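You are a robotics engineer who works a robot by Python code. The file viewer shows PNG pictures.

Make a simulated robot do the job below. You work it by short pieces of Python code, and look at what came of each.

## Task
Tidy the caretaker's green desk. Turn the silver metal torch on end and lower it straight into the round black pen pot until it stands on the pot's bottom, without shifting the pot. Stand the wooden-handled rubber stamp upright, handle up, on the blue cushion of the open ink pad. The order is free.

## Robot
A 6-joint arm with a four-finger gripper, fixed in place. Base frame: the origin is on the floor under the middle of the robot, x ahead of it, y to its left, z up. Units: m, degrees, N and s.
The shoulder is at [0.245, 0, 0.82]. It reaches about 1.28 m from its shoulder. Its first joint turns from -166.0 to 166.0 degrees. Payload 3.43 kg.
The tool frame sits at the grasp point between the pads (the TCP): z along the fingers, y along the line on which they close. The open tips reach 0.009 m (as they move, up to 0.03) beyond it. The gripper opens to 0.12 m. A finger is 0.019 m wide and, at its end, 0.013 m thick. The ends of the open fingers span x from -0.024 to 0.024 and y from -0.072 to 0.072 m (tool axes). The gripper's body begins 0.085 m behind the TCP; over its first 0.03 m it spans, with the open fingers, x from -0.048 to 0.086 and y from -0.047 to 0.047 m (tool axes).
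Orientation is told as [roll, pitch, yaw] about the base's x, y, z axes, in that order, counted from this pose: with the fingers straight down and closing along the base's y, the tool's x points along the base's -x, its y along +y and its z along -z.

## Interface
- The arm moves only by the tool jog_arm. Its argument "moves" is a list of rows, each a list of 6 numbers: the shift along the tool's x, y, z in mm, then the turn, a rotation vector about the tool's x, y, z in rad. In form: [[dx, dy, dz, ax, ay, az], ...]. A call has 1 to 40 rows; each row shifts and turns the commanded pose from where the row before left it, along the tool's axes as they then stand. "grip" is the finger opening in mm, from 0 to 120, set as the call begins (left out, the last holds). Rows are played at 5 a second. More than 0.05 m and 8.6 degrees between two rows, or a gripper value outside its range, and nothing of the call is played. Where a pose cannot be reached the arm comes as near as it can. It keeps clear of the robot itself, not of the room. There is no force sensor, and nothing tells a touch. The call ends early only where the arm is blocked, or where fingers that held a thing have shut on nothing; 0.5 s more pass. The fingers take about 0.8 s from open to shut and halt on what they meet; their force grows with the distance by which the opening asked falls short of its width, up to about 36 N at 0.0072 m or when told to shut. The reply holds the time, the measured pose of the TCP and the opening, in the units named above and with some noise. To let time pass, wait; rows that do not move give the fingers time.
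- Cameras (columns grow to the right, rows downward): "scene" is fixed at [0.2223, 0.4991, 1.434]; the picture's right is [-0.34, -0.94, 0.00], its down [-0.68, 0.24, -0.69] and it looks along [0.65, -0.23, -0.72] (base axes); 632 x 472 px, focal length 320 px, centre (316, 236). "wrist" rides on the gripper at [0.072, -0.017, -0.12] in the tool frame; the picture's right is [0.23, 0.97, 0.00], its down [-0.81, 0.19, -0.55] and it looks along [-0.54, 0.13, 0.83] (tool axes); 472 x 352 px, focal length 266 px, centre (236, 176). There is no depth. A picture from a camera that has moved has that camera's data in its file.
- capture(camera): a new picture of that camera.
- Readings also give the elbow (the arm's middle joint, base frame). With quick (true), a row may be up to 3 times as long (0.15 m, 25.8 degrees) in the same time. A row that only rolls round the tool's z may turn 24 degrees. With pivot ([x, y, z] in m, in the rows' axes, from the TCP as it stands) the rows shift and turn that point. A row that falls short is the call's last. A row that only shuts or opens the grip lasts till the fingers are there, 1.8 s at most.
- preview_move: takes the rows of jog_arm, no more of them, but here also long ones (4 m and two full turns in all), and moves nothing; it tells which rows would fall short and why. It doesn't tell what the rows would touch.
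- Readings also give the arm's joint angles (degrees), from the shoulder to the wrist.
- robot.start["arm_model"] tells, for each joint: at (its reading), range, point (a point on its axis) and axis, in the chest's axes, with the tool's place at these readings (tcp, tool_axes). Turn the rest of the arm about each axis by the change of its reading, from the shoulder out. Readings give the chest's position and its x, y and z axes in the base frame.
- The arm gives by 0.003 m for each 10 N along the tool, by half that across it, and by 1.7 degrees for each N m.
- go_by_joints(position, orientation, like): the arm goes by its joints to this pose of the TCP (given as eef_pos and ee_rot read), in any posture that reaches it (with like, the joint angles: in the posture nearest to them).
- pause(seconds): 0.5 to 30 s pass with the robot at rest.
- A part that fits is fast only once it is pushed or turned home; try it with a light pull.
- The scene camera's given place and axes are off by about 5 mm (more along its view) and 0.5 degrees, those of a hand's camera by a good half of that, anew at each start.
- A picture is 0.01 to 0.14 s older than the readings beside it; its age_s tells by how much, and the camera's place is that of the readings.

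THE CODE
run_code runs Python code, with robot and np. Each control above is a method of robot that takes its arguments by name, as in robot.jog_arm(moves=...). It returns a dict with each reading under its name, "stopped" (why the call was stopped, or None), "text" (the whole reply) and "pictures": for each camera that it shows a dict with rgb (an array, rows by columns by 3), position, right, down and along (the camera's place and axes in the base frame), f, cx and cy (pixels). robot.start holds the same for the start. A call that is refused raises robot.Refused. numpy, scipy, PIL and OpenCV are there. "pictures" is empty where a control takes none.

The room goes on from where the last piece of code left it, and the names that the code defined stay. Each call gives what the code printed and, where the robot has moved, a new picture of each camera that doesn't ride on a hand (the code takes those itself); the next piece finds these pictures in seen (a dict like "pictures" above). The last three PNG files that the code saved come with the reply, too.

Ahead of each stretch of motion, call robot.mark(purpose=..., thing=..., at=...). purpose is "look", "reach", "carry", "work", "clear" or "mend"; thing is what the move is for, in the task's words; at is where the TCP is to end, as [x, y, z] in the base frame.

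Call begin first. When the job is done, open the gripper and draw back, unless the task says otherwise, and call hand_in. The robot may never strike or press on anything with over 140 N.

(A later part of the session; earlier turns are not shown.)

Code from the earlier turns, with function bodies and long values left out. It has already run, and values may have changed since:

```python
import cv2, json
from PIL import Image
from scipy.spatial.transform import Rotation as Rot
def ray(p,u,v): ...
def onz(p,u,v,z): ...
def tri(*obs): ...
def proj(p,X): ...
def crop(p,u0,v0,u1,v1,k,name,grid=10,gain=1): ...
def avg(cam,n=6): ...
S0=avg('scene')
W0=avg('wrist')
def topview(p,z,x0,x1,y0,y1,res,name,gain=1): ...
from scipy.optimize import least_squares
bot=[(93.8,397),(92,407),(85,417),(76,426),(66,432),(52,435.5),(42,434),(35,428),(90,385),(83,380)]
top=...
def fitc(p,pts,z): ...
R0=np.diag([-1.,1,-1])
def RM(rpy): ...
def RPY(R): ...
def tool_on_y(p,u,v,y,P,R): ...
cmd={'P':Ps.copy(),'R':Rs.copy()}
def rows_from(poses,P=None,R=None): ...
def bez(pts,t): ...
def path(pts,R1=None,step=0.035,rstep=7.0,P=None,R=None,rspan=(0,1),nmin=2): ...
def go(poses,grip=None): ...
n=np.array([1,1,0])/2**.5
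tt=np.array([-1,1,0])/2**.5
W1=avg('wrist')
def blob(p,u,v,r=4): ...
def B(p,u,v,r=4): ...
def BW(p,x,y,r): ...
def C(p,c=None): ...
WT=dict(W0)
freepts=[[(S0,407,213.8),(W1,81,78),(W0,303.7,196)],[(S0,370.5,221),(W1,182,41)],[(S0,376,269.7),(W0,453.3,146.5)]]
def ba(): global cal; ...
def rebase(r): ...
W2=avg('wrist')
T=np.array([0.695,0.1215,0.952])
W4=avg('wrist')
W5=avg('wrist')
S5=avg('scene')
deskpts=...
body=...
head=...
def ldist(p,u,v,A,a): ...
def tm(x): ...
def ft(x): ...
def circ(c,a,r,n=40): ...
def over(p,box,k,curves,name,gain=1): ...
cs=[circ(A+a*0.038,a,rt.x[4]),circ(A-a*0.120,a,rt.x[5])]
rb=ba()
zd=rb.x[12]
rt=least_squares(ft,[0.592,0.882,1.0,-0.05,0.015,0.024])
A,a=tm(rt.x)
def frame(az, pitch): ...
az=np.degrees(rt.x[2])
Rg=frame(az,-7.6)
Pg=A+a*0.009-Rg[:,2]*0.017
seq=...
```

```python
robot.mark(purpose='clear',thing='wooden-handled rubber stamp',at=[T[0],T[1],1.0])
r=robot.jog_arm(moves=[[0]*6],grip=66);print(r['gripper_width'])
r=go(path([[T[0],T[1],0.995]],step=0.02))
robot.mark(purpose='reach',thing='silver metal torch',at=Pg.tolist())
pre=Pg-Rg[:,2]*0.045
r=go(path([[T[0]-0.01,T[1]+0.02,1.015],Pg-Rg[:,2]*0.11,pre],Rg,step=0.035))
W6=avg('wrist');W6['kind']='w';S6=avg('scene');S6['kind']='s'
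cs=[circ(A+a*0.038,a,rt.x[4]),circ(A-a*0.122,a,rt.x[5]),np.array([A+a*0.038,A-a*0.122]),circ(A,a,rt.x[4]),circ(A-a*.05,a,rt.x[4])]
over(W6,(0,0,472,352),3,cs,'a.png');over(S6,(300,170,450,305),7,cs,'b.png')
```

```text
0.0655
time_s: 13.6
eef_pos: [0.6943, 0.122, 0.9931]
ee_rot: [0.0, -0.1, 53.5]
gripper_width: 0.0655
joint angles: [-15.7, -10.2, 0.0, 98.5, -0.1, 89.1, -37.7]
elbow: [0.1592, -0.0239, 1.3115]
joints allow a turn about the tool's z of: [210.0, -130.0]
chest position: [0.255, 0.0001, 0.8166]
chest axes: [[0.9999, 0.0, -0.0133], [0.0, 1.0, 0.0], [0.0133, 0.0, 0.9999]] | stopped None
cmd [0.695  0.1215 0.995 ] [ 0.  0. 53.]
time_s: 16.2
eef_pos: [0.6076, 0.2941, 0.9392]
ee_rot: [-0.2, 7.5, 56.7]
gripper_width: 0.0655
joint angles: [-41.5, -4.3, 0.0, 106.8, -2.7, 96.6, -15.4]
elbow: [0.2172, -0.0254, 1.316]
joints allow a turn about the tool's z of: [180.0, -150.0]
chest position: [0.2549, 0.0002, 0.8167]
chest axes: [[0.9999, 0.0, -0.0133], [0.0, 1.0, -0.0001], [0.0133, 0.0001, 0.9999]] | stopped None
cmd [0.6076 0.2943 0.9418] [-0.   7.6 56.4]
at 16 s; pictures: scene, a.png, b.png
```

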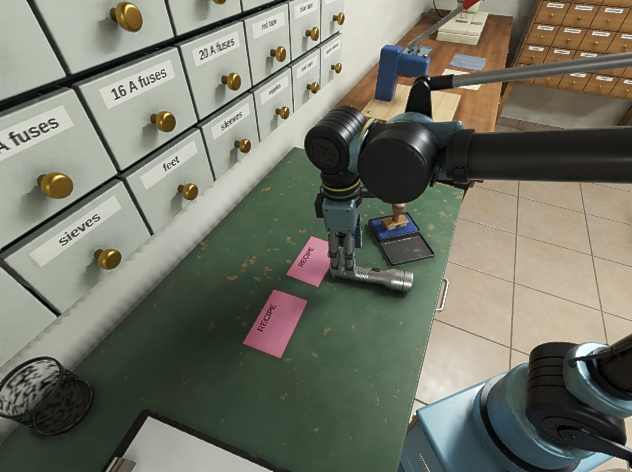

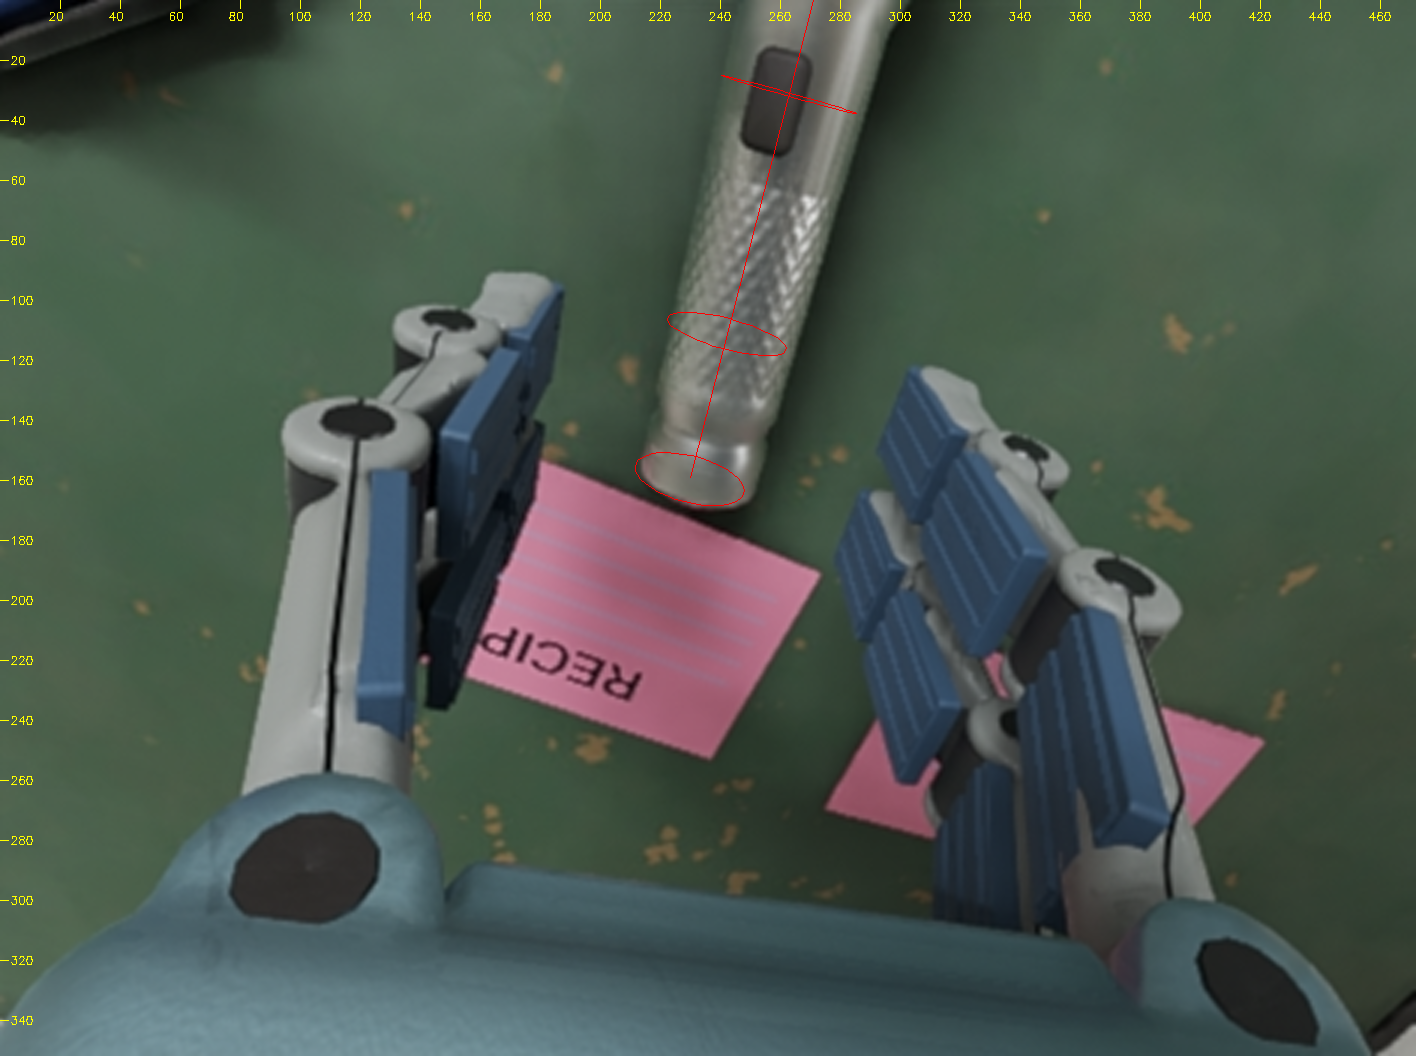

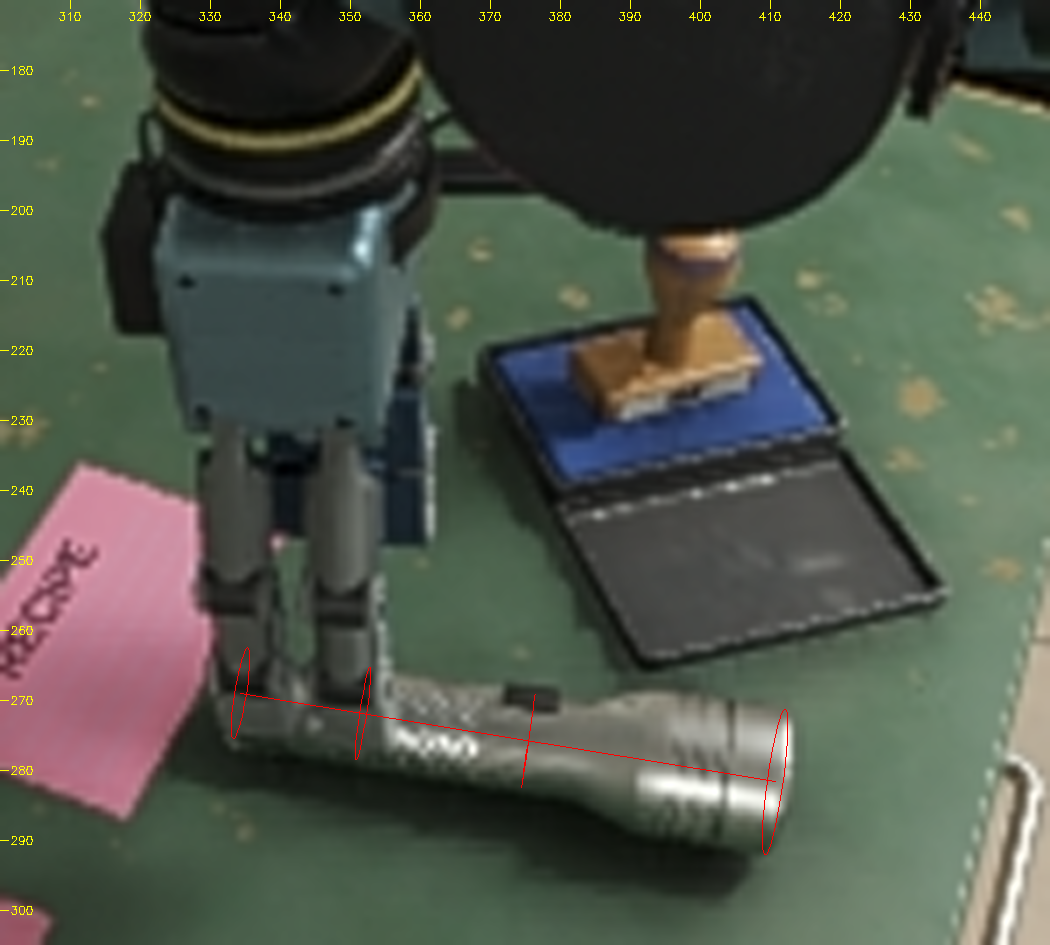

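```python
deskpts[15].append((W6,273.7,191));deskpts[16].append(B(W6,185,24.5,5));deskpts[17].append(B(W6,209.5,123,7))
deskpts+=[[(S0,286,274.5),(W6,237,253.3)],[(S0,273.3,289),(W6,274.5,269.5)],[(S0,280.7,358.5),(W6,421.5,247)],[B(S0,360,250.3,2),B(W6,135.5,70,5)],[B(S0,288.7,261.3,4),B(W6,197.5,249,8)],[B(S0,315,354.7,4),B(W6,433,193,8)]]
freepts[2].append((W6,258.5,33.5))
rb=ba();zd=rb.x[12]
body+=[(W6,244.5,10),(W6,234,60),(W6,223.5,110),(W6,293,20),(W6,278.5,70),(W6,264.5,120)]
rt=least_squares(ft,[0.592,0.882,1.0,-0.05,0.015,0.024]);A,a=tm(rt.x);print(rt.x.round(4),np.degrees(rt.x[2:4]),np.round(rt.fun,4))
cs=[circ(A+a*0.038,a,rt.x[4]),circ(A-a*0.122,a,rt.x[5]),np.array([A+a*0.038,A-a*0.122]),circ(A,a,rt.x[4]),circ(A-a*.05,a,rt.x[4])]
over(W6,(180,0,320,180),6,cs,'a.png')
def pose_of(p):
    M=np.stack([p['right'],p['down'],p['along']],1);Mt=np.stack([WT['right'],WT['down'],WT['along']],1)
    R=Rot.from_matrix(M@Mt.T).as_matrix();return p['position']-R@WT['position'],R
for W in [W1,W2,W4,W5,W6]:
    P_,R_=pose_of(W);print(P_.round(4),RPY(R_).round(2))
```

```text
cal [-0.0006  0.0034  0.0127  0.0018  0.0044 -0.0019 -0.0008  0.0008  0.0011
  0.0042  0.0028  0.0006] desk [0.8617 0.0232 0.0218 0.005 ] rms 0.53 1.8
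[ 0.5964  0.8784  0.9867 -0.0474  0.0144  0.0215] [56.53099032 -2.71482227] [-0.0014 -0.0008  0.0002 -0.0014 -0.0014 -0.0014  0.0014  0.0009  0.0011
  0.0002 -0.0003 -0.0001 -0.0004 -0.0002  0.0006  0.0007  0.0004  0.0001
 -0.0002  0.0003  0.0006  0.0012 -0.0005 -0.0002 -0.0006 -0.0003  0.0008
  0.0005  0.0001 -0.0001 -0.001   0.0011  0.0002]
[0.7868 0.1945 1.0024] [-4.000e-02  1.000e-02 -3.513e+01]
[0.8417 0.1145 0.9371] [-9.00e-02  1.00e-02 -3.51e+01]
[0.6964 0.1195 0.9656] [-1.400e-01 -1.000e-02  5.303e+01]
[0.6954 0.1193 0.9509] [-0.13 -0.22 52.81]
[0.6089 0.2923 0.9389] [-0.31  7.63 56.83]
at 16 s; pictures: a.png
```

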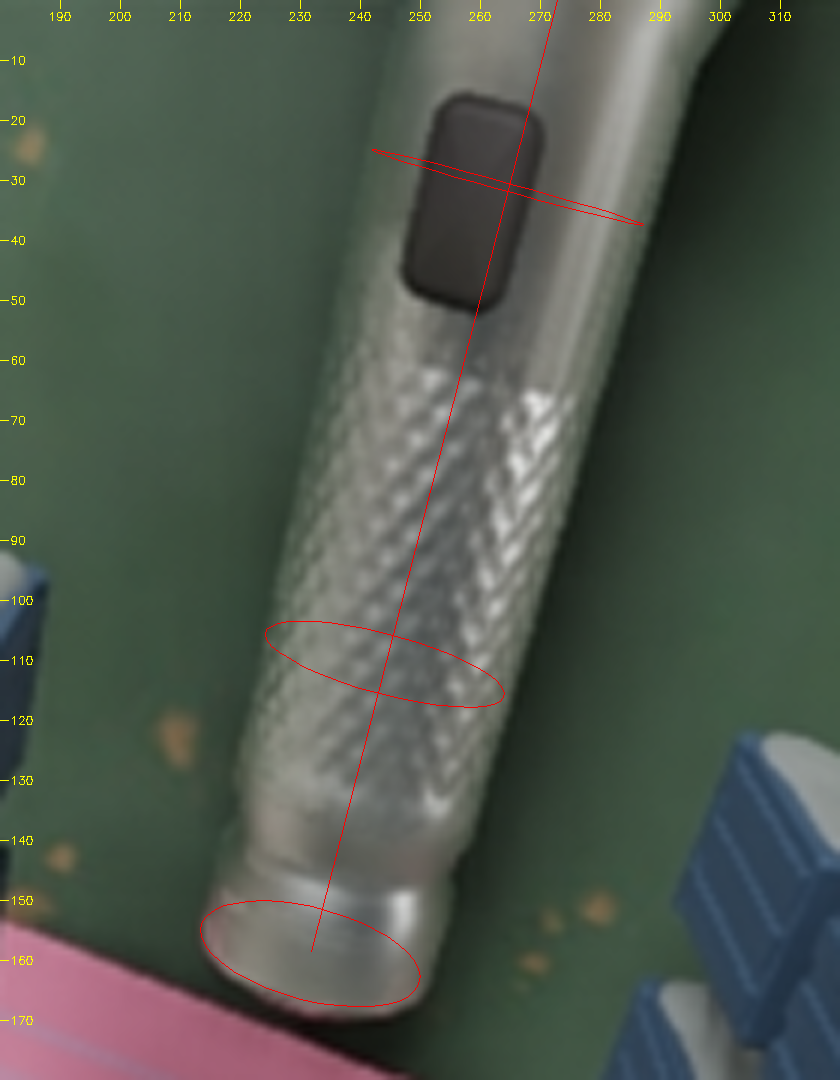

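```python
WT['position']=np.array([0.072,-0.0174,-0.1195])
rb=ba();zd=rb.x[12]
rt=least_squares(ft,[0.592,0.882,1.0,-0.05,0.015,0.024]);A,a=tm(rt.x);print(rt.x.round(4))
Pg=A+a*0.009-Rg[:,2]*0.018;print(Pg)
P_,R_=pose_of(W6);cmd['P']=(P_+np.array(r['eef_pos']))/2;print(cmd['P'])
robot.mark(purpose='reach',thing='silver metal torch',at=Pg.tolist())
r=go(path([Pg],step=0.014))
W7=avg('wrist');W7['kind']='w';print(pose_of(W7)[0])
cs=[circ(A+a*0.038,a,rt.x[4]),circ(A-a*0.122,a,rt.x[5]),np.array([A+a*0.038,A-a*0.06]),circ(A,a,rt.x[4])]
over(W7,(0,0,472,352),3,cs,'a.png')
P_,R_=pose_of(W7);print(R_.T@(A-P_),R_.T@a)
```

```text
cal [-0.0004  0.004   0.0125  0.0023  0.004  -0.0019 -0.0005  0.001   0.0012
  0.005   0.0026  0.0004] desk [0.8615 0.0234 0.0225 0.0053] rms 0.48 1.8
[ 0.5961  0.8782  0.9867 -0.0475  0.0144  0.0215]
[0.602374   0.28948293 0.89563973]
[0.60806787 0.2936536  0.93880316]
time_s: 17.4
eef_pos: [0.6022, 0.2895, 0.8962]
ee_rot: [-0.2, 7.5, 56.7]
gripper_width: 0.0655
joint angles: [-41.3, -3.3, 0.0, 112.9, -2.7, 96.6, -15.5]
elbow: [0.2222, -0.0205, 1.3165]
joints allow a turn about the tool's z of: [180.0, -150.0]
chest position: [0.255, 0.0001, 0.8167]
chest axes: [[0.9999, 0.0, -0.0133], [0.0, 1.0, 0.0], [0.0133, 0.0, 0.9999]] | stopped None
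cmd [0.6024 0.2895 0.8956] [-0.   7.6 56.4]
[0.60216462 0.28765307 0.89562992]
[0.00733113 0.00094927 0.01853708] [-0.99633891 -0.00334567 -0.08542586]
at 17 s; pictures: scene, a.png
```

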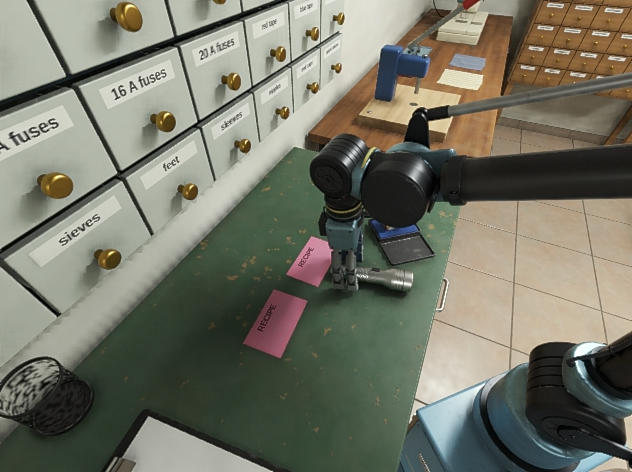

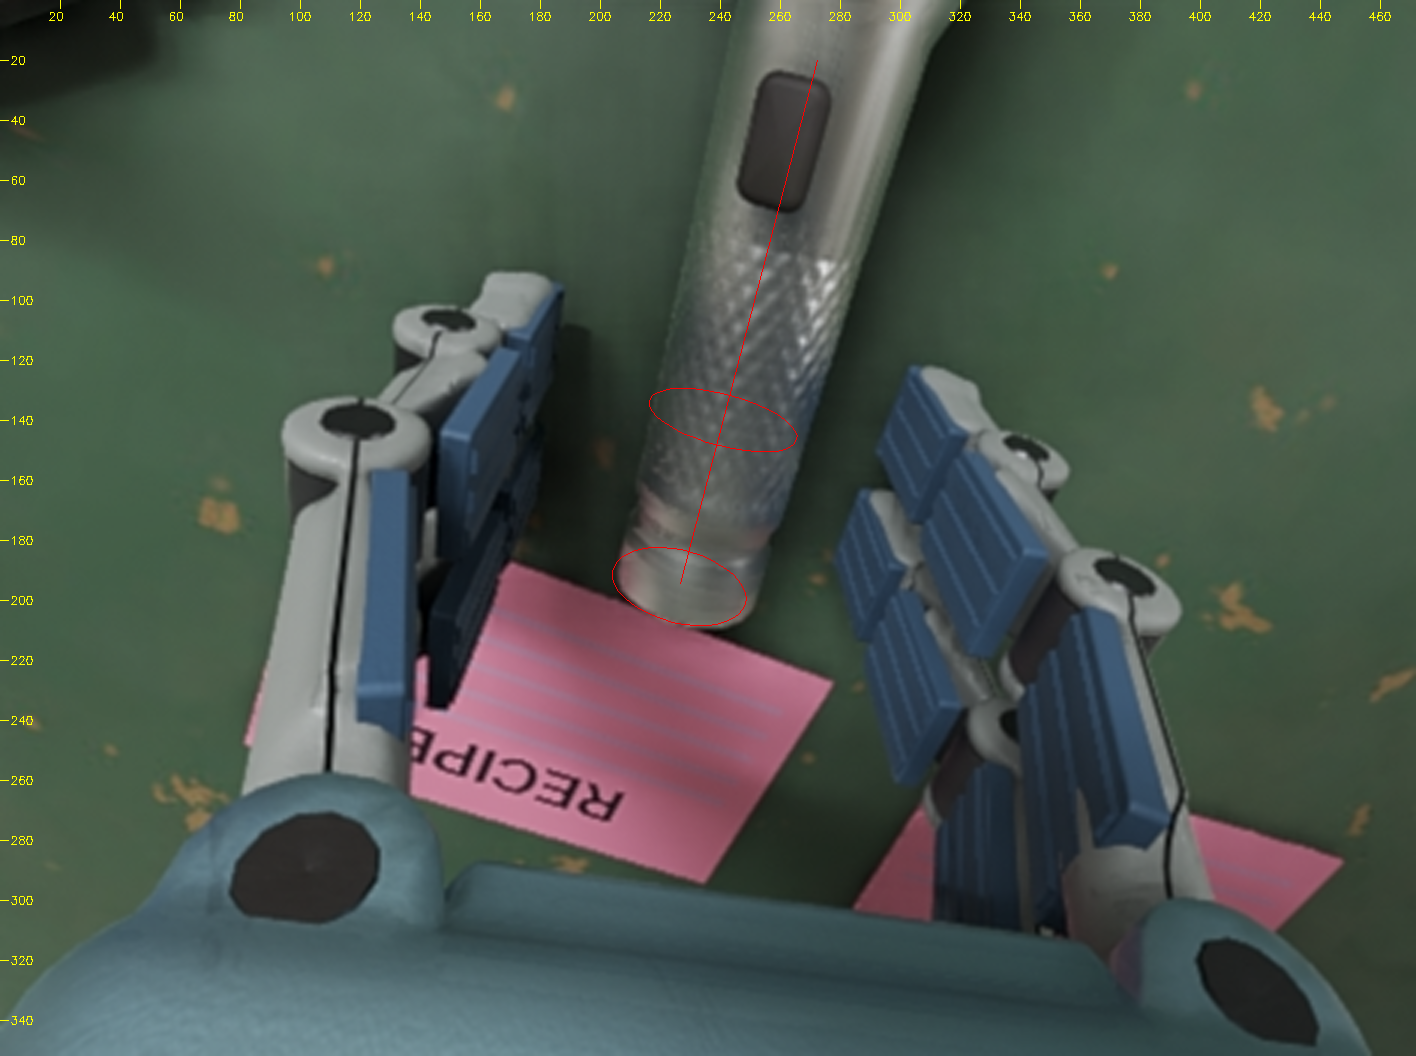

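```python
r=robot.jog_arm(moves=[[0]*6],grip=15);print(r['text'])
W8=avg('wrist');W8['kind']='w';print(pose_of(W8)[0])
over(W8,(0,0,472,352),3,cs,'a.png')
```

```text
time_s: 18.2
eef_pos: [0.602, 0.2894, 0.8964]
ee_rot: [-0.1, 7.6, 56.8]
gripper_width: 0.0296
joint angles: [-41.3, -3.3, 0.0, 112.8, -2.6, 96.8, -15.5]
elbow: [0.2241, -0.021, 1.3182]
joints allow a turn about the tool's z of: [180.0, -150.0]
chest position: [0.255, 0.0002, 0.8166]
chest axes: [[0.9999, 0.0, -0.0133], [0.0, 1.0, -0.0001], [0.0133, 0.0001, 0.9999]]
[0.60248588 0.28760545 0.89575584]
at 18 s; pictures: scene, a.png
```

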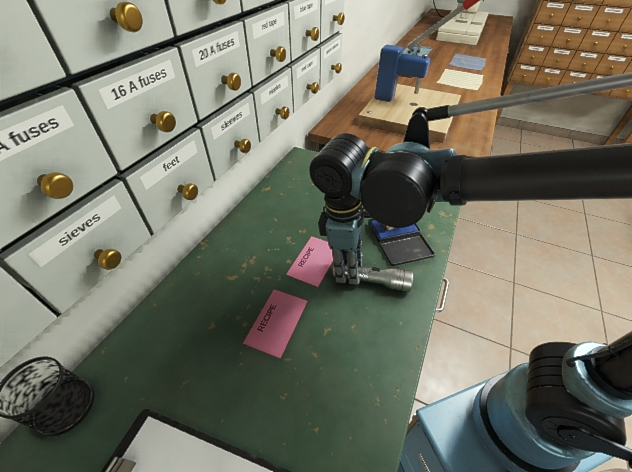

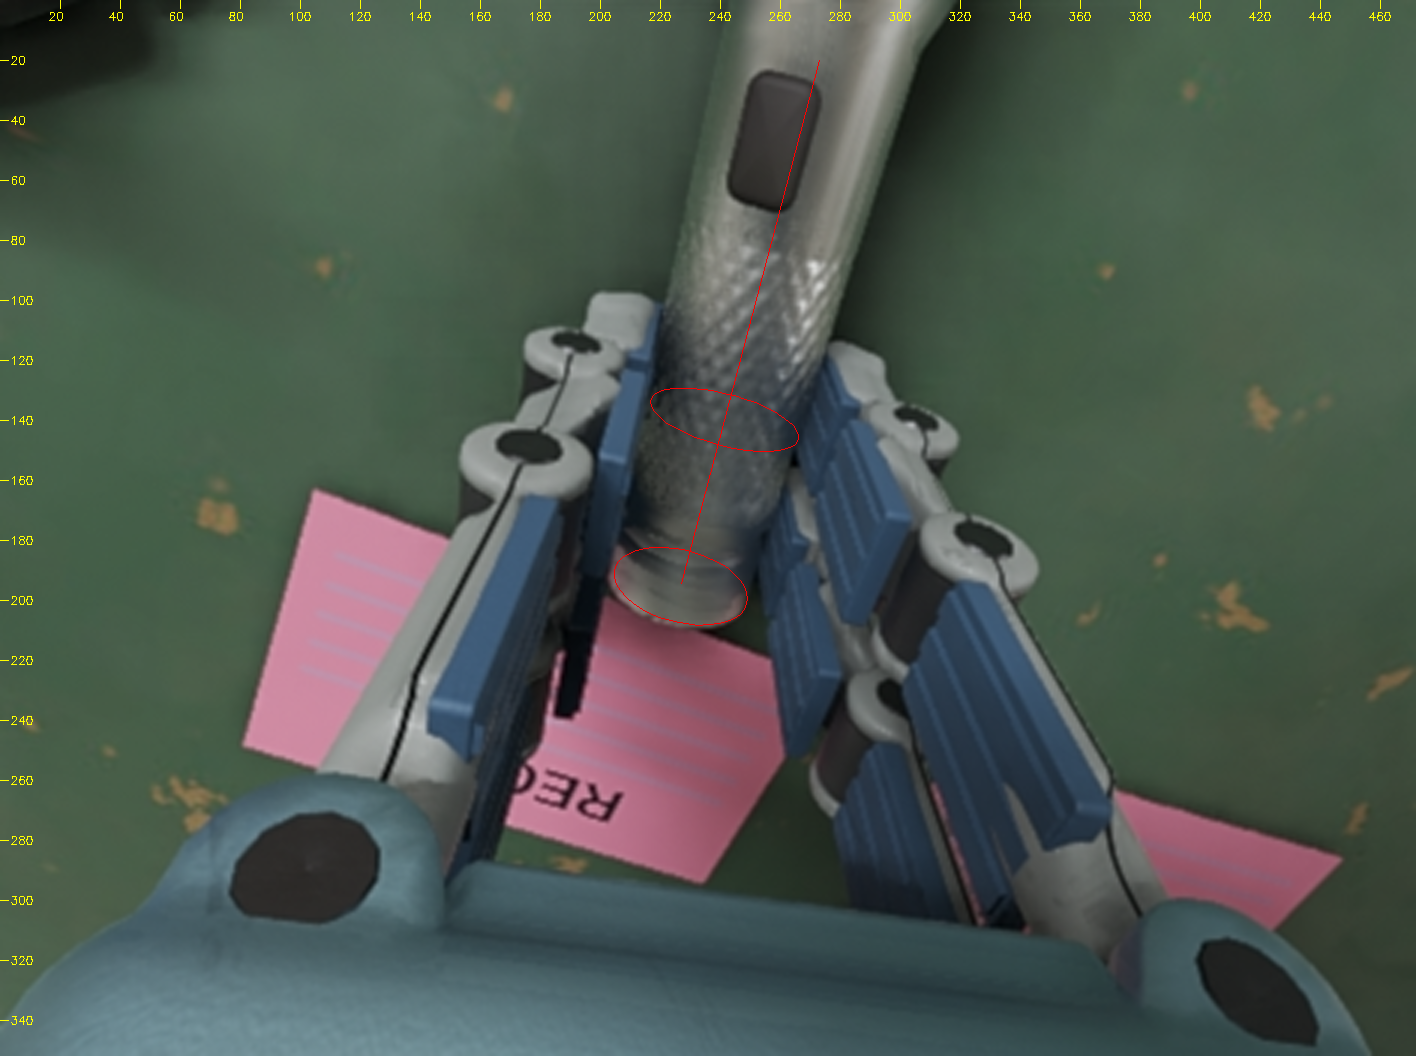

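```python
def camat(P,R):
    q=dict(WT);q['position']=P+R@WT['position']
    for k in ['right','down','along']: q[k]=R@WT[k]
    return q
def radial(P): return np.degrees(np.arctan2(P[1],P[0]-0.247))
for P,pt in [((0.53,0.55,1.07),38),((0.51,0.6,1.09),40),((0.51,0.62,1.10),45),((0.5,0.65,1.10),50),((0.54,0.6,1.09),40),((0.53,0.58,1.08),50)]:
    P=np.array(P);q=camat(P,frame(radial(P),pt))
    print(P,pt,radial(P).round(1),P@n,proj(q,[[.513,.816,.863],[.513,.816,.958],[.515,.842,1.03],[.515,.842,1.18]]).round().tolist())
```

```text
[0.53 0.55 1.07] 38 62.8 0.7636753236814713 [[309.0, 113.0], [306.0, 166.0], [303.0, 216.0], [296.0, 325.0]]
[0.51 0.6  1.09] 40 66.3 0.7848885271170677 [[288.0, 77.0], [282.0, 133.0], [277.0, 187.0], [265.0, 300.0]]
[0.51 0.62 1.1 ] 45 67.0 0.7990306627407987 [[293.0, 44.0], [285.0, 105.0], [278.0, 162.0], [262.0, 276.0]]
[0.5  0.65 1.1 ] 50 68.7 0.8131727983645296 [[288.0, 6.0], [276.0, 77.0], [267.0, 141.0], [247.0, 261.0]]
[0.54 0.6  1.09] 40 64.0 0.8061017305526641 [[315.0, 76.0], [311.0, 134.0], [306.0, 189.0], [298.0, 306.0]]
[0.53 0.58 1.08] 50 64.0 0.7848885271170677 [[322.0, 55.0], [312.0, 118.0], [304.0, 171.0], [289.0, 277.0]]
at 18 s; pictures: none, as the robot has not moved
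```

```python
im=W1['rgb'][270:352,400:472].astype(float);im=np.clip((im-150)*4,0,255).astype(np.uint8)
q=dict(W1);q['rgb']=W1['rgb'].copy();q['rgb'][270:352,400:472]=im;crop(q,400,270,472,352,9,'a.png')
o,d1=ray(C(S0),59,315);_,d2=ray(C(S0),260,142);m=np.cross(d1,d2)
for uv in [(448,326),(460,316),(471,307)]:
    o2,d=ray(C(W1),*uv);X=o2+d*((o-o2)@m)/(d@m);print(X.round(3),X@n,X@tt)
for P,pt in [((0.57,0.58,1.10),48),((0.56,0.56,1.09),48),((0.56,0.58,1.10),50)]:
    P=np.array(P);q=camat(P,frame(radial(P),pt))
    print(P,pt,radial(P).round(1),P@n,proj(q,[[.513,.816,.863],[.513,.816,.958],[.515,.842,1.03],[.515,.842,1.18]]).round().tolist())
```

```text
[1.074 0.324 0.972] 0.9885693538155935 -0.5301285341257165
[1.066 0.338 0.968] 0.9926992647166549 -0.5148145369799716
[1.059 0.35  0.965] 0.9961368963786555 -0.5011013769721743
[0.57 0.58 1.1 ] 48 60.9 0.8131727983645295 [[359.0, 47.0], [352.0, 111.0], [344.0, 167.0], [332.0, 278.0]]
[0.56 0.56 1.09] 48 60.8 0.7919595949289332 [[350.0, 63.0], [344.0, 123.0], [336.0, 176.0], [324.0, 281.0]]
[0.56 0.58 1.1 ] 50 61.6 0.8061017305526641 [[353.0, 41.0], [345.0, 105.0], [336.0, 161.0], [321.0, 269.0]]
at 18 s; pictures: a.png
```

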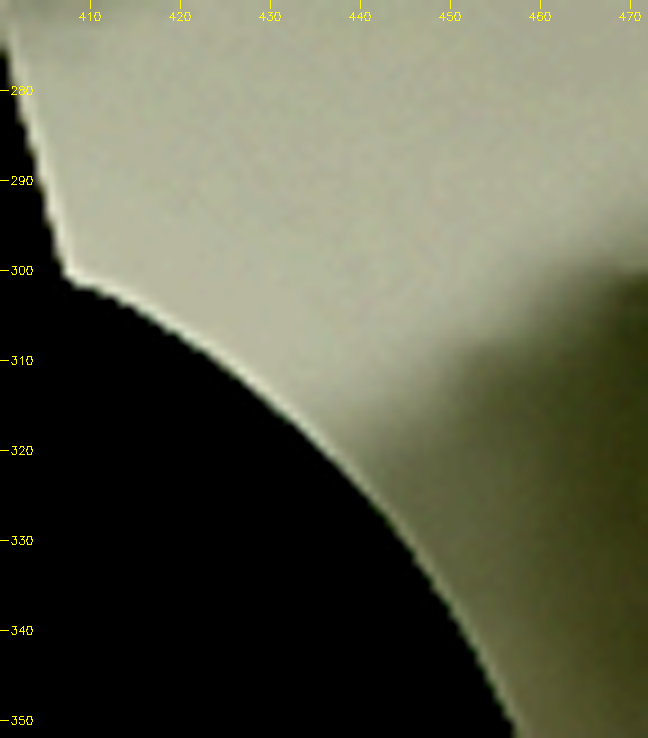

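```python
o2,d=ray(C(W1),471,351);X=o2+d*((o-o2)@m)/(d@m);print(X.round(3),X@n,X@tt)
for P,pt in [((0.55,0.46,1.05),50),((0.54,0.47,1.06),55),((0.54,0.47,1.06),60),((0.535,0.48,1.07),62)]:
    P=np.array(P);q=camat(P,frame(radial(P),pt))
    print(P,pt,radial(P).round(1),P@n,proj(q,[[.513,.816,.863],[.513,.816,.958],0.82*n+0.2*tt+[0,0,1.14],0.82*n-0.2*tt+[0,0,1.14]]).round().tolist())
```

```text
[1.019 0.313 1.016] 0.9416737603536433 -0.49945602507264086
[0.55 0.46 1.05] 50 56.6 0.714177848998413 [[358.0, 109.0], [351.0, 162.0], [398.0, 298.0], [-21.0, 264.0]]
[0.54 0.47 1.06] 55 58.1 0.714177848998413 [[354.0, 84.0], [345.0, 139.0], [382.0, 273.0], [-39.0, 237.0]]
[0.54 0.47 1.06] 60 58.1 0.714177848998413 [[363.0, 66.0], [350.0, 124.0], [380.0, 259.0], [-29.0, 226.0]]
[0.535 0.48  1.07 ] 62 59.0 0.7177133829043456 [[362.0, 49.0], [347.0, 109.0], [374.0, 246.0], [-51.0, 209.0]]
at 18 s; pictures: none, as the robot has not moved
```

```python
P_,R_=pose_of(W8);At=R_.T@(A-P_);at=R_.T@a;At[1]=0;at[1]=0
Ht=At-at*0.122;Tt=At+at*0.038;print(Ht,Tt)
M1=np.array([0.54,0.47,1.06])
ps=path([cmd['P']+[0,0,0.09],[0.575,0.36,1.04],M1],frame(radial(M1),62),step=0.035,rstep=6.5,rspan=(0.1,1))
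print(len(ps),[round(float((p+circ(Ht,at,0.0215)@R.T)[:,2].min()),3) for p,R in ps])
print(robot.preview_move(moves=rows_from(ps))['text'])
robot.mark(purpose='carry',thing='silver metal torch',at=[0.508,0.80,0.996])
r=go(ps)
W9=avg('wrist');W9['kind']='w';S9=avg('scene');S9['kind']='s'
over(W9,(0,0,472,352),3,[circ(np.array([.513,.816,.863]),np.array([0,0,1.]),.04),circ(np.array([.513,.816,.958]),np.array([0,0,1.]),.039)],'a.png')
```

```text
[0.12896344 0.         0.02928118] [-0.03043186  0.          0.01539036]
17 [0.869, 0.879, 0.889, 0.892, 0.896, 0.9, 0.903, 0.906, 0.909, 0.911, 0.913, 0.916, 0.918, 0.92, 0.922, 0.923, 0.924]
every row is in reach
time_s: 22.6
eef_pos: [0.538, 0.4696, 1.0613]
ee_rot: [-0.1, -62.2, 58.6]
gripper_width: 0.0296
joint angles: [-60.1, -23.7, 0.0, 102.4, -3.9, 27.5, 3.6]
elbow: [0.145, -0.1745, 1.2774]
joints allow a turn about the tool's z of: [170.0, -170.0]
chest position: [0.255, 0.0002, 0.8166]
chest axes: [[0.9999, 0.0, -0.0133], [0.0, 1.0, -0.0001], [0.0133, 0.0001, 0.9999]] | stopped None
cmd [0.54 0.47 1.06] [ -0.  -62.   58.1]
at 23 s; pictures: scene, a.png
```

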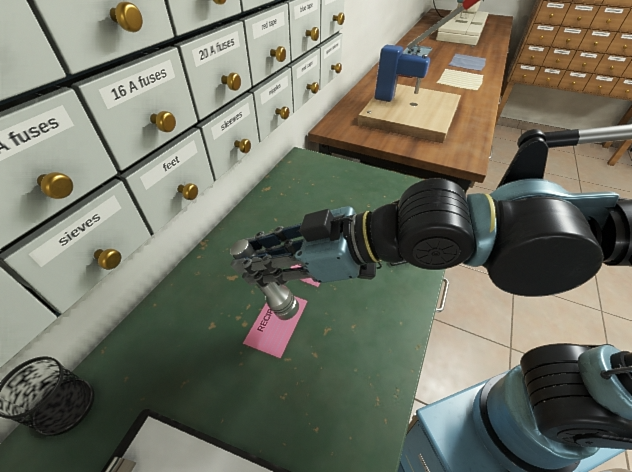

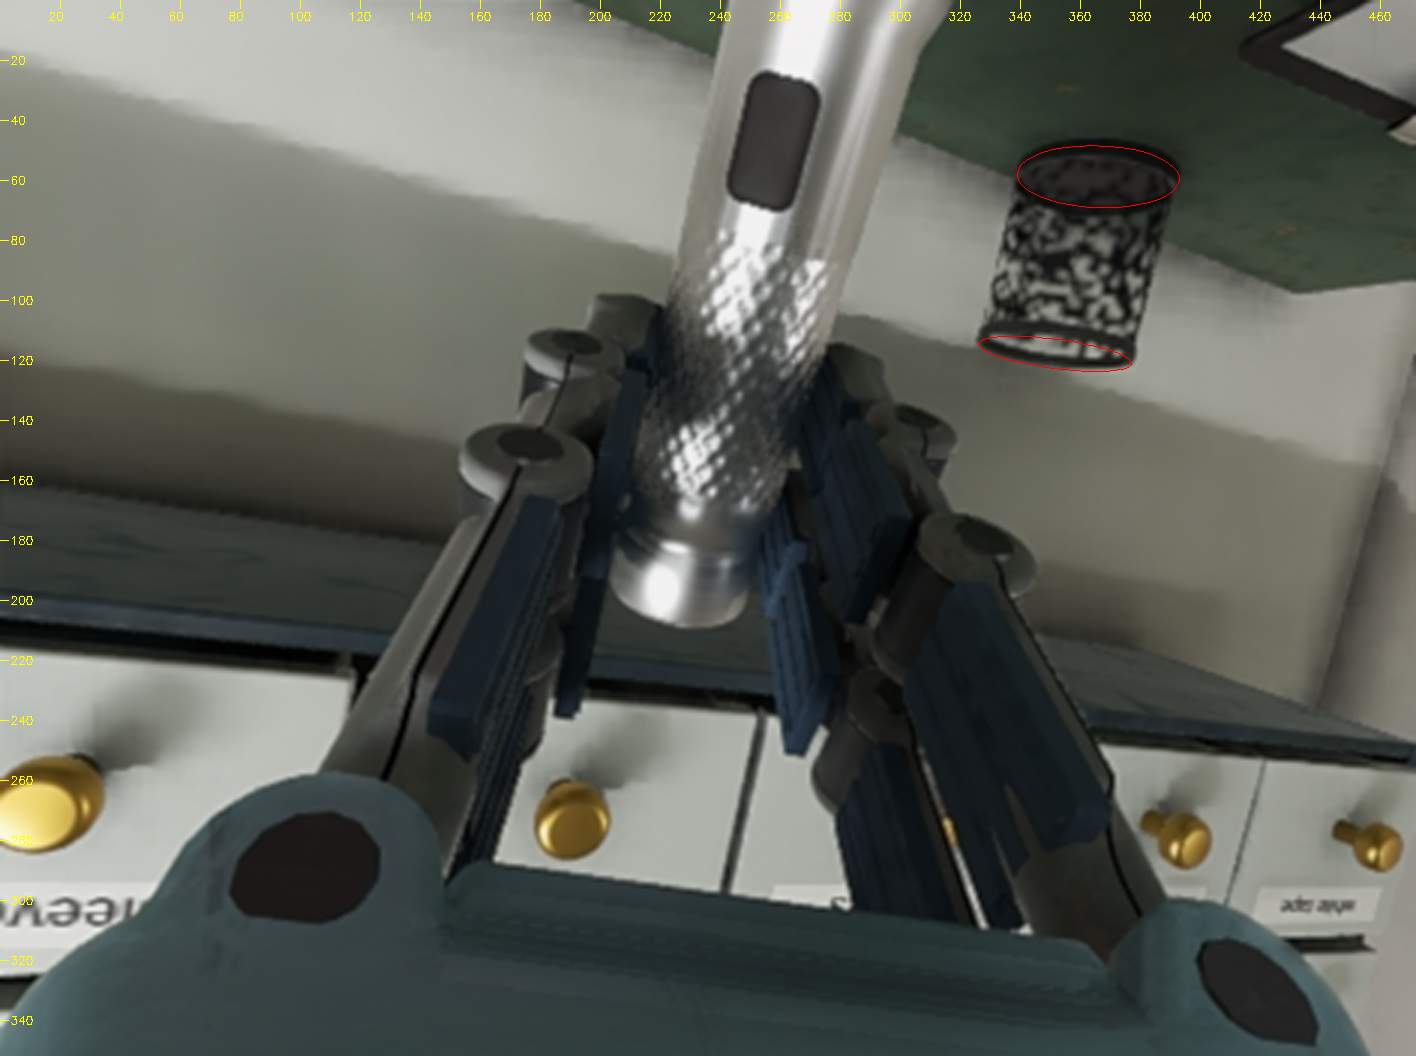

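```python
for a_,b_ in [((245.5,146),(11,268)),((190,191.5),(190.5,273.5))]:
    X,e=tri((C(S0),*a_),(C(W9),*b_));print('knob',X.round(3),round(X@n,4),round(X@tt,4),e)
o,d1=ray(C(S0),59,315);_,d2=ray(C(S0),260,142);m=np.cross(d1,d2)
for uv in [(20,217),(100,224),(220,235),(400,250.5),(450,255.5)]:
    o2,d=ray(C(W9),*uv);X=o2+d*((o-o2)@m)/(d@m);print('drawer lower edge',X.round(3),round(X@n,4),round(X@tt,4))
print(C(W9)['position'],C(W9)['position']@n)
crop(W9,0,140,200,290,6,'a.png',gain=1.8);crop(W9,310,0,472,140,7,'b.png',gain=1.6);crop(W9,330,190,472,300,7,'c.png',gain=1.8)
```

```text
knob [0.683 0.448 1.164] 0.7997 -0.1657 [0.0012, 0.0012]
knob [0.592 0.539 1.164] 0.8 -0.0379 [0.0001, 0.0001]
drawer lower edge [0.7   0.457 1.134] 0.818 -0.1715
drawer lower edge [0.661 0.496 1.133] 0.8182 -0.1169
drawer lower edge [0.587 0.57  1.133] 0.8182 -0.0116
drawer lower edge [0.411 0.747 1.133] 0.8192 0.2374
drawer lower edge [0.339 0.819 1.133] 0.8189 0.3394
[0.48065368 0.34190722 1.05379029] 0.5816383870246373
at 23 s; pictures: a.png, b.png, c.png
```

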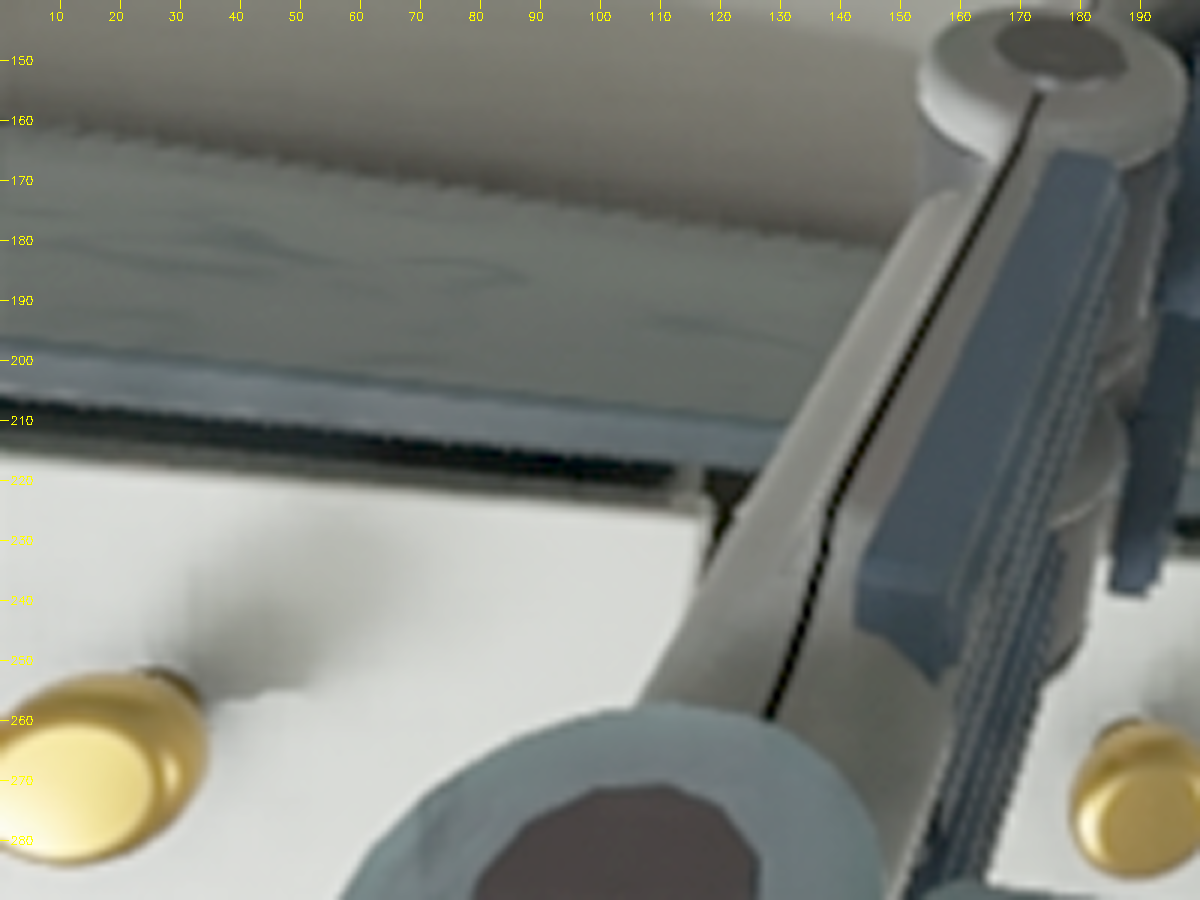

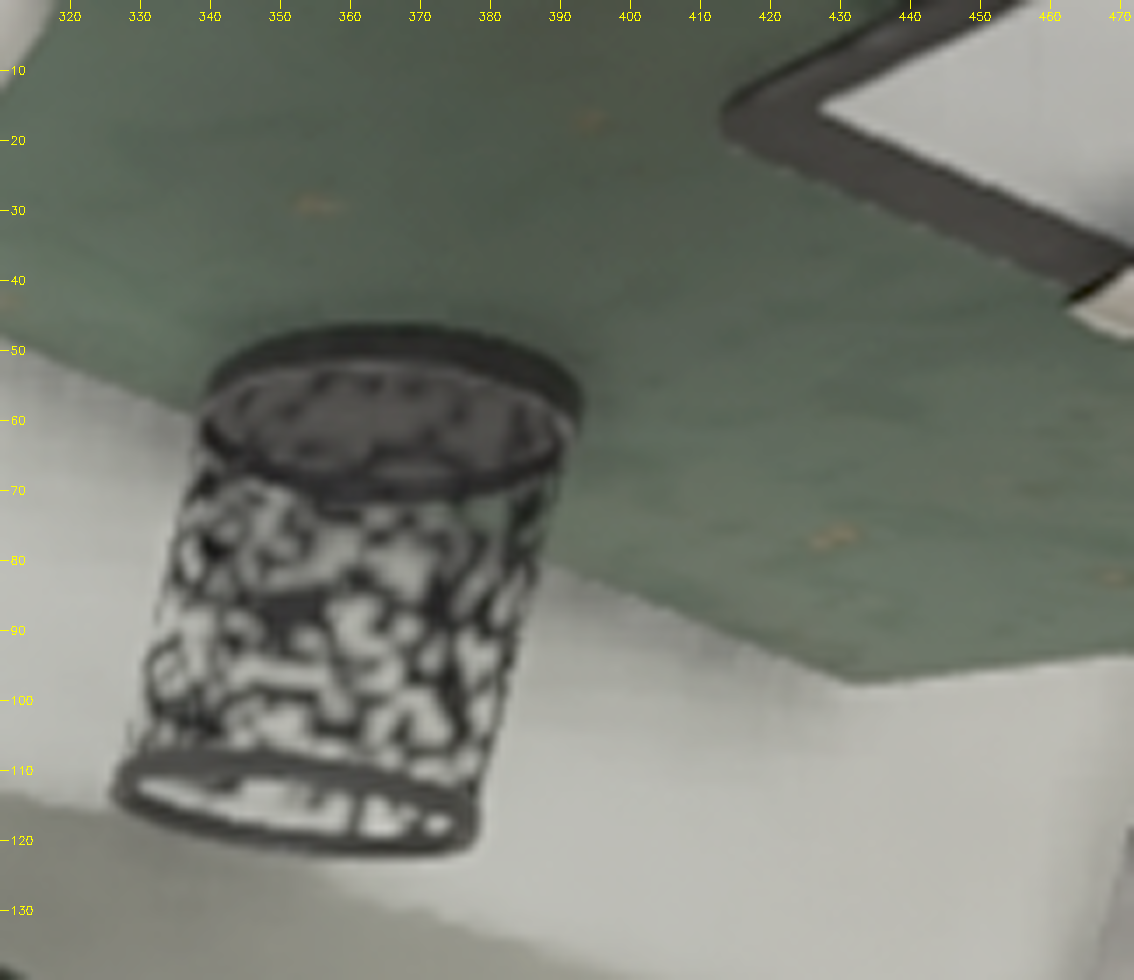

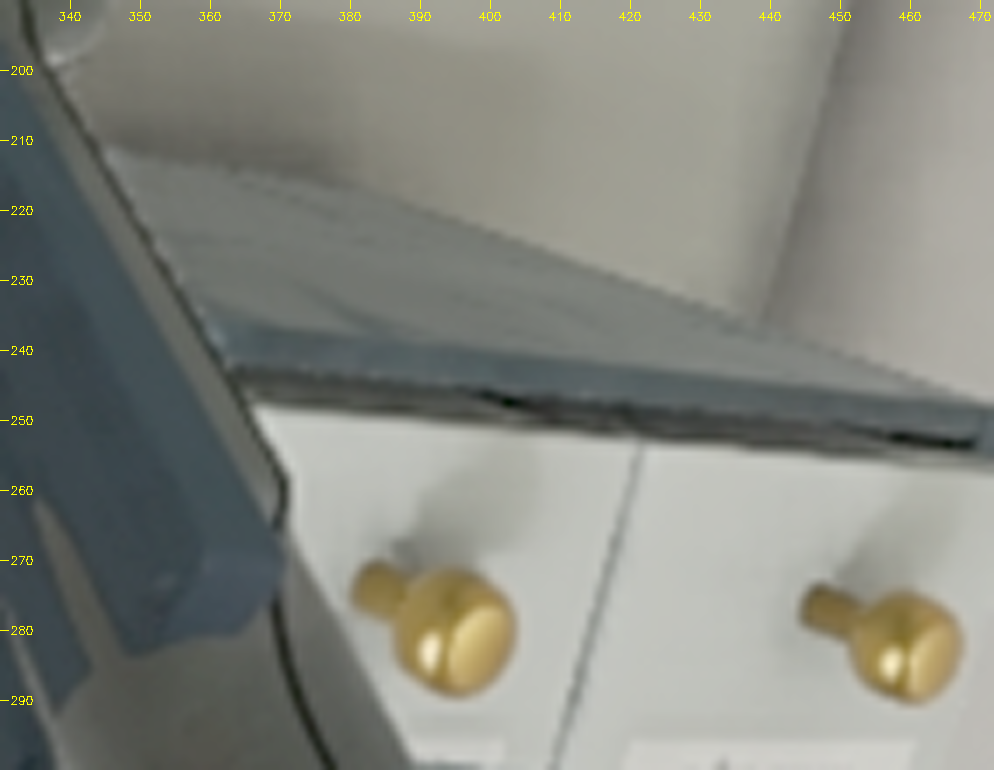

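```python
crop(S0,120,395,200,472,10,'a.png',grid=5)
freepts+=[[(S0,149,416),(W9,426.5,15.2)],[(S0,190,191.5),(W9,190.5,273.3)]]
deskpts[15].append((W7,277.7,227));deskpts[18].append((W7,235,294.7));deskpts[20].append((W7,448,286.5));deskpts[21].append(B(W7,108.5,88.5,6));deskpts[16].append(B(W7,168.5,33,6))
deskpts+=[[(S0,341.3,246.2),(W8,104.5,162.5)],[(S0,311.3,235.7),(W8,81,248.5)]]
rb=ba();zd=rb.x[12]
def onn(p,u,v,D):
    o,d=ray(C(p),u,v);X=o+d*(D-o@n)/(d@n);return np.array([X@n,X@tt,X[2]]).round(4)
o,d1=ray(C(S0),59,315);_,d2=ray(C(S0),260,142);m=np.cross(d1,d2)
for uv in [(0,215.3),(110,225.7),(368,248),(468,256.7)]:
    o2,d=ray(C(W9),*uv);X=o2+d*((o-o2)@m)/(d@m);print('drawer lower edge',X.round(4),round(X@n,4),round(X@tt,4))
for D in [0.82,0.83,0.84]: print('front',[onn(W9,*uv,D) for uv in [(0,196),(128,210.5),(365,236),(468,247.5)]])
for D in [0.985,1.0,1.02]: print('back',[onn(W9,*uv,D) for uv in [(0,160),(148,181.5),(346,211),(380,216)]])
print('desk edge',[onz(C(W9),*uv,zd)@n for uv in [(310,47.5),(432,97.5)]],onz(C(S0),73,370,zd)@n)
topw=[(327.8,112.5),(335,108.8),(350,108.7),(365,111.5),(377,117.5),(370,120.8),(355,120.3),(340,117.8)]
botw=[(339.5,55.5),(350,48.7),(365,46.2),(380,48.3),(390,53),(393.3,58)]
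def cres(p,pts,c,rad):
    uv=proj(C(p),circ(np.array(c),np.array([0,0,1.]),rad,720));return [np.linalg.norm(uv-q,axis=1).min() for q in pts]
def fp(x): return cres(S0,top,[x[0],x[1],x[2]],x[3])+cres(W9,topw,[x[0],x[1],x[2]],x[3])+cres(S0,bot[:7],[x[0],x[1],x[4]],x[5])+cres(W9,botw,[x[0],x[1],x[4]],x[5])
rp=least_squares(fp,[.513,.816,.955,.039,.862,.041],diff_step=1e-4,x_scale=0.001);print(rp.x.round(4),np.round(rp.fun,1))
P9,R9=pose_of(W9)
cs=[P9+circ(Ht,at,.0215)@R9.T,P9+circ(Tt,at,.0148)@R9.T]
over(S9,(215,165,485,335),5,cs,'b.png',gain=1.5)
```

```text
cal [-0.0004  0.0044  0.0115  0.002   0.0037 -0.002  -0.0007  0.0011  0.0014
  0.0065  0.0033  0.0007] desk [0.861  0.0233 0.0227 0.0055] rms 0.55 1.8
drawer lower edge [0.7083 0.4487 1.1334] 0.8182 -0.1836
drawer lower edge [0.6555 0.5012 1.1337] 0.8179 -0.1091
drawer lower edge [0.451  0.7073 1.1328] 0.8191 0.1812
drawer lower edge [0.3089 0.8505 1.1322] 0.8198 0.383
front [array([ 0.82  , -0.1858,  1.1195]), array([ 0.82  , -0.0973,  1.1197]), array([0.82  , 0.1726, 1.1185]), array([0.82  , 0.3771, 1.1183])]
front [array([ 0.83  , -0.1895,  1.1222]), array([ 0.83  , -0.0973,  1.1224]), array([0.83  , 0.184 , 1.1212]), array([0.83  , 0.3971, 1.121 ])]
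front [array([ 0.84  , -0.1932,  1.125 ]), array([ 0.84  , -0.0973,  1.1252]), array([0.84  , 0.1954, 1.1239]), array([0.84  , 0.4171, 1.1237])]
back [array([ 0.985 , -0.2514,  1.1201]), array([ 0.985 , -0.0769,  1.1189]), array([0.985 , 0.2959, 1.1179]), array([0.985 , 0.387 , 1.1175])]
back [array([ 1.    , -0.2571,  1.1226]), array([ 1.    , -0.0761,  1.1214]), array([1.    , 0.3105, 1.1203]), array([1.    , 0.405 , 1.1199])]
back [array([ 1.02  , -0.2647,  1.1259]), array([ 1.02  , -0.0751,  1.1246]), array([1.02  , 0.3301, 1.1235]), array([1.02  , 0.4291, 1.123 ])]
desk edge [np.float64(0.9734000733802579), np.float64(0.9736873625472733)] 0.9849059157946777
[0.5141 0.8211 0.9512 0.0391 0.8581 0.0408] [0.6 0.2 0.1 0.6 0.2 0.6 0.2 0.1 0.4 0.3 0.4 0.3 0.7 0.6 0.1 0.5 0.3 0.1
 0.4 0.1 0.1 0.5 0.5 0.1 0.2 0.2 0.3 0.8 1.  0.5 0.5 0.3 0.1 0.3]
at 23 s; pictures: a.png, b.png
```

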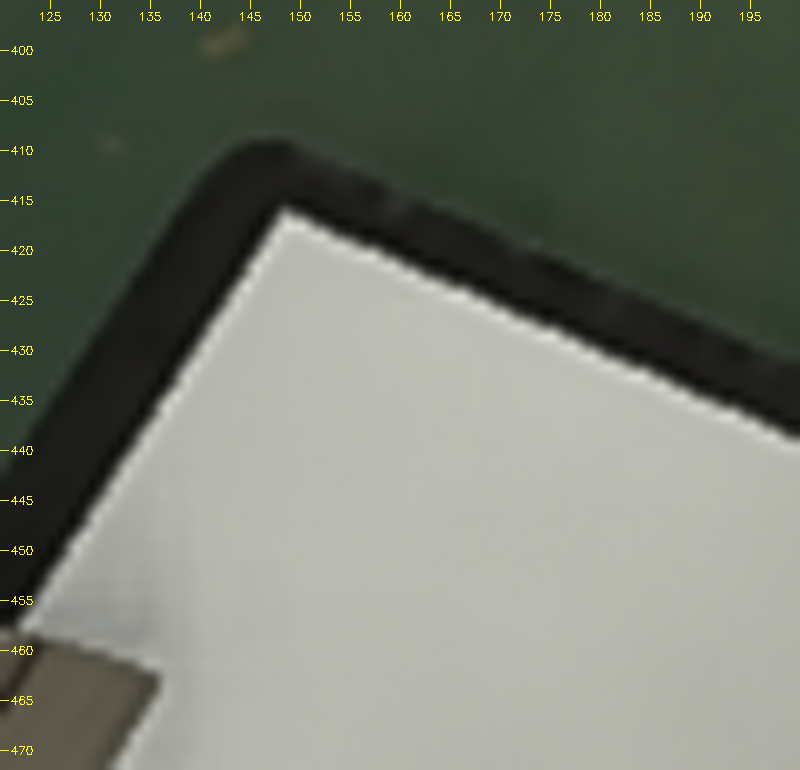

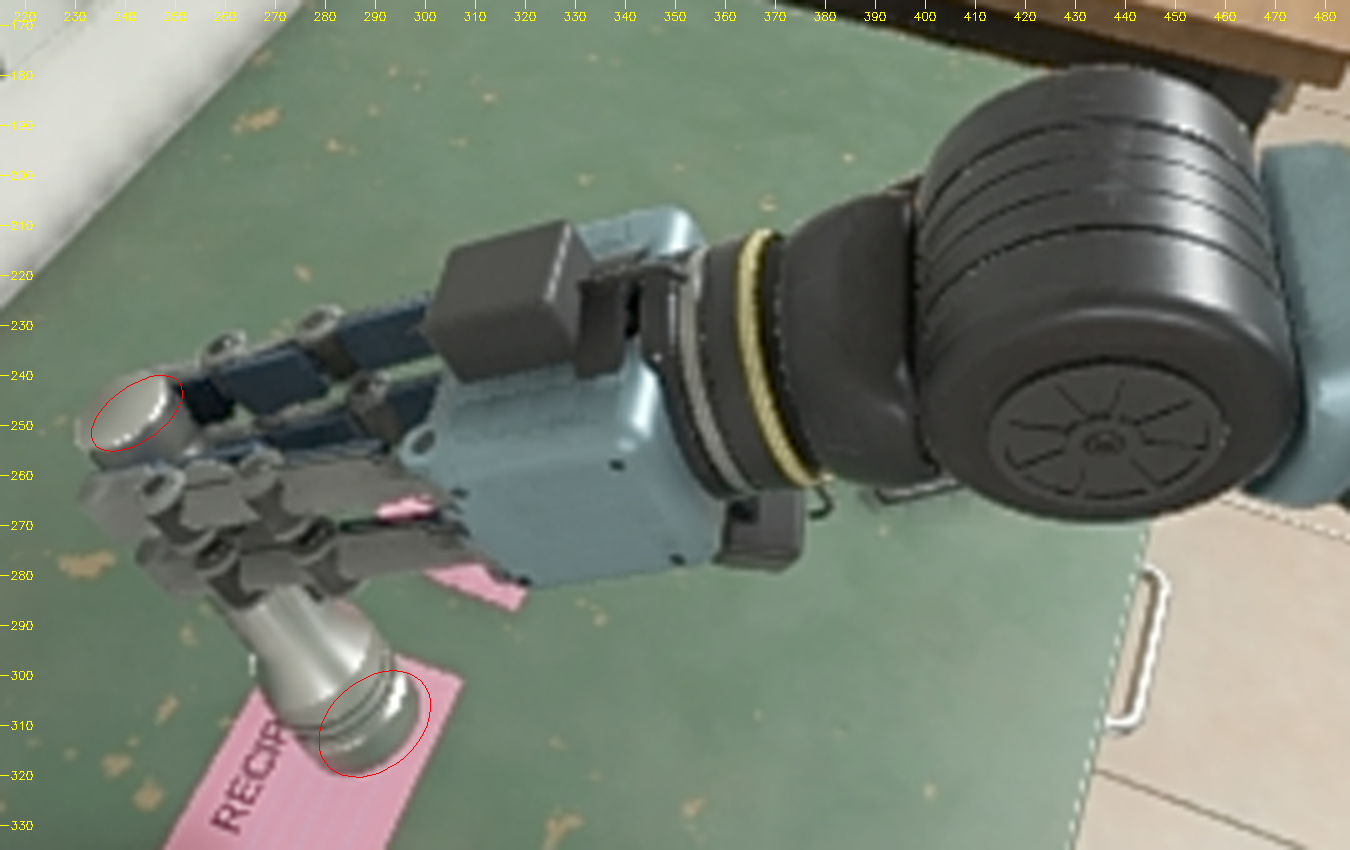

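```python
def boxl(x0,x1,y0,y1,z0,z1):
    c=np.array([[x,y,z] for x in (x0,x1) for y in (y0,y1) for z in (z0,z1)])
    return [c[[0,1,3,2,0,4,5,7,6,4]],c[[1,5]],c[[3,7]],c[[2,6]]]
ez=np.array([0,0,1.])
shapes=boxl(-.048,-.028,-.015,.015,-.135,-.098)+boxl(-.028,.028,-.047,.047,-.15,-.085)+boxl(-.024,.024,.015,.035,-.085,.028)+[circ(np.array([0,0,-.165]),ez,.035),circ(np.array([0,.04,-.243]),np.array([0,1.,0]),.045),circ(Ht,at,.0215),circ(Tt,at,.0148)]
over(S9,(215,165,485,335),5,[P9+c@R9.T for c in shapes],'a.png',gain=1.5)
P6,R6=pose_of(W6);over(S6,(290,100,450,300),5,[P6+c@R6.T for c in shapes[:-2]],'b.png',gain=1.5)
over(S9,(222,230,312,328),11,[P9+c@R9.T for c in shapes[-2:]],'c.png',gain=1.3)
```

```text
at 23 s; pictures: a.png, b.png, c.png
```

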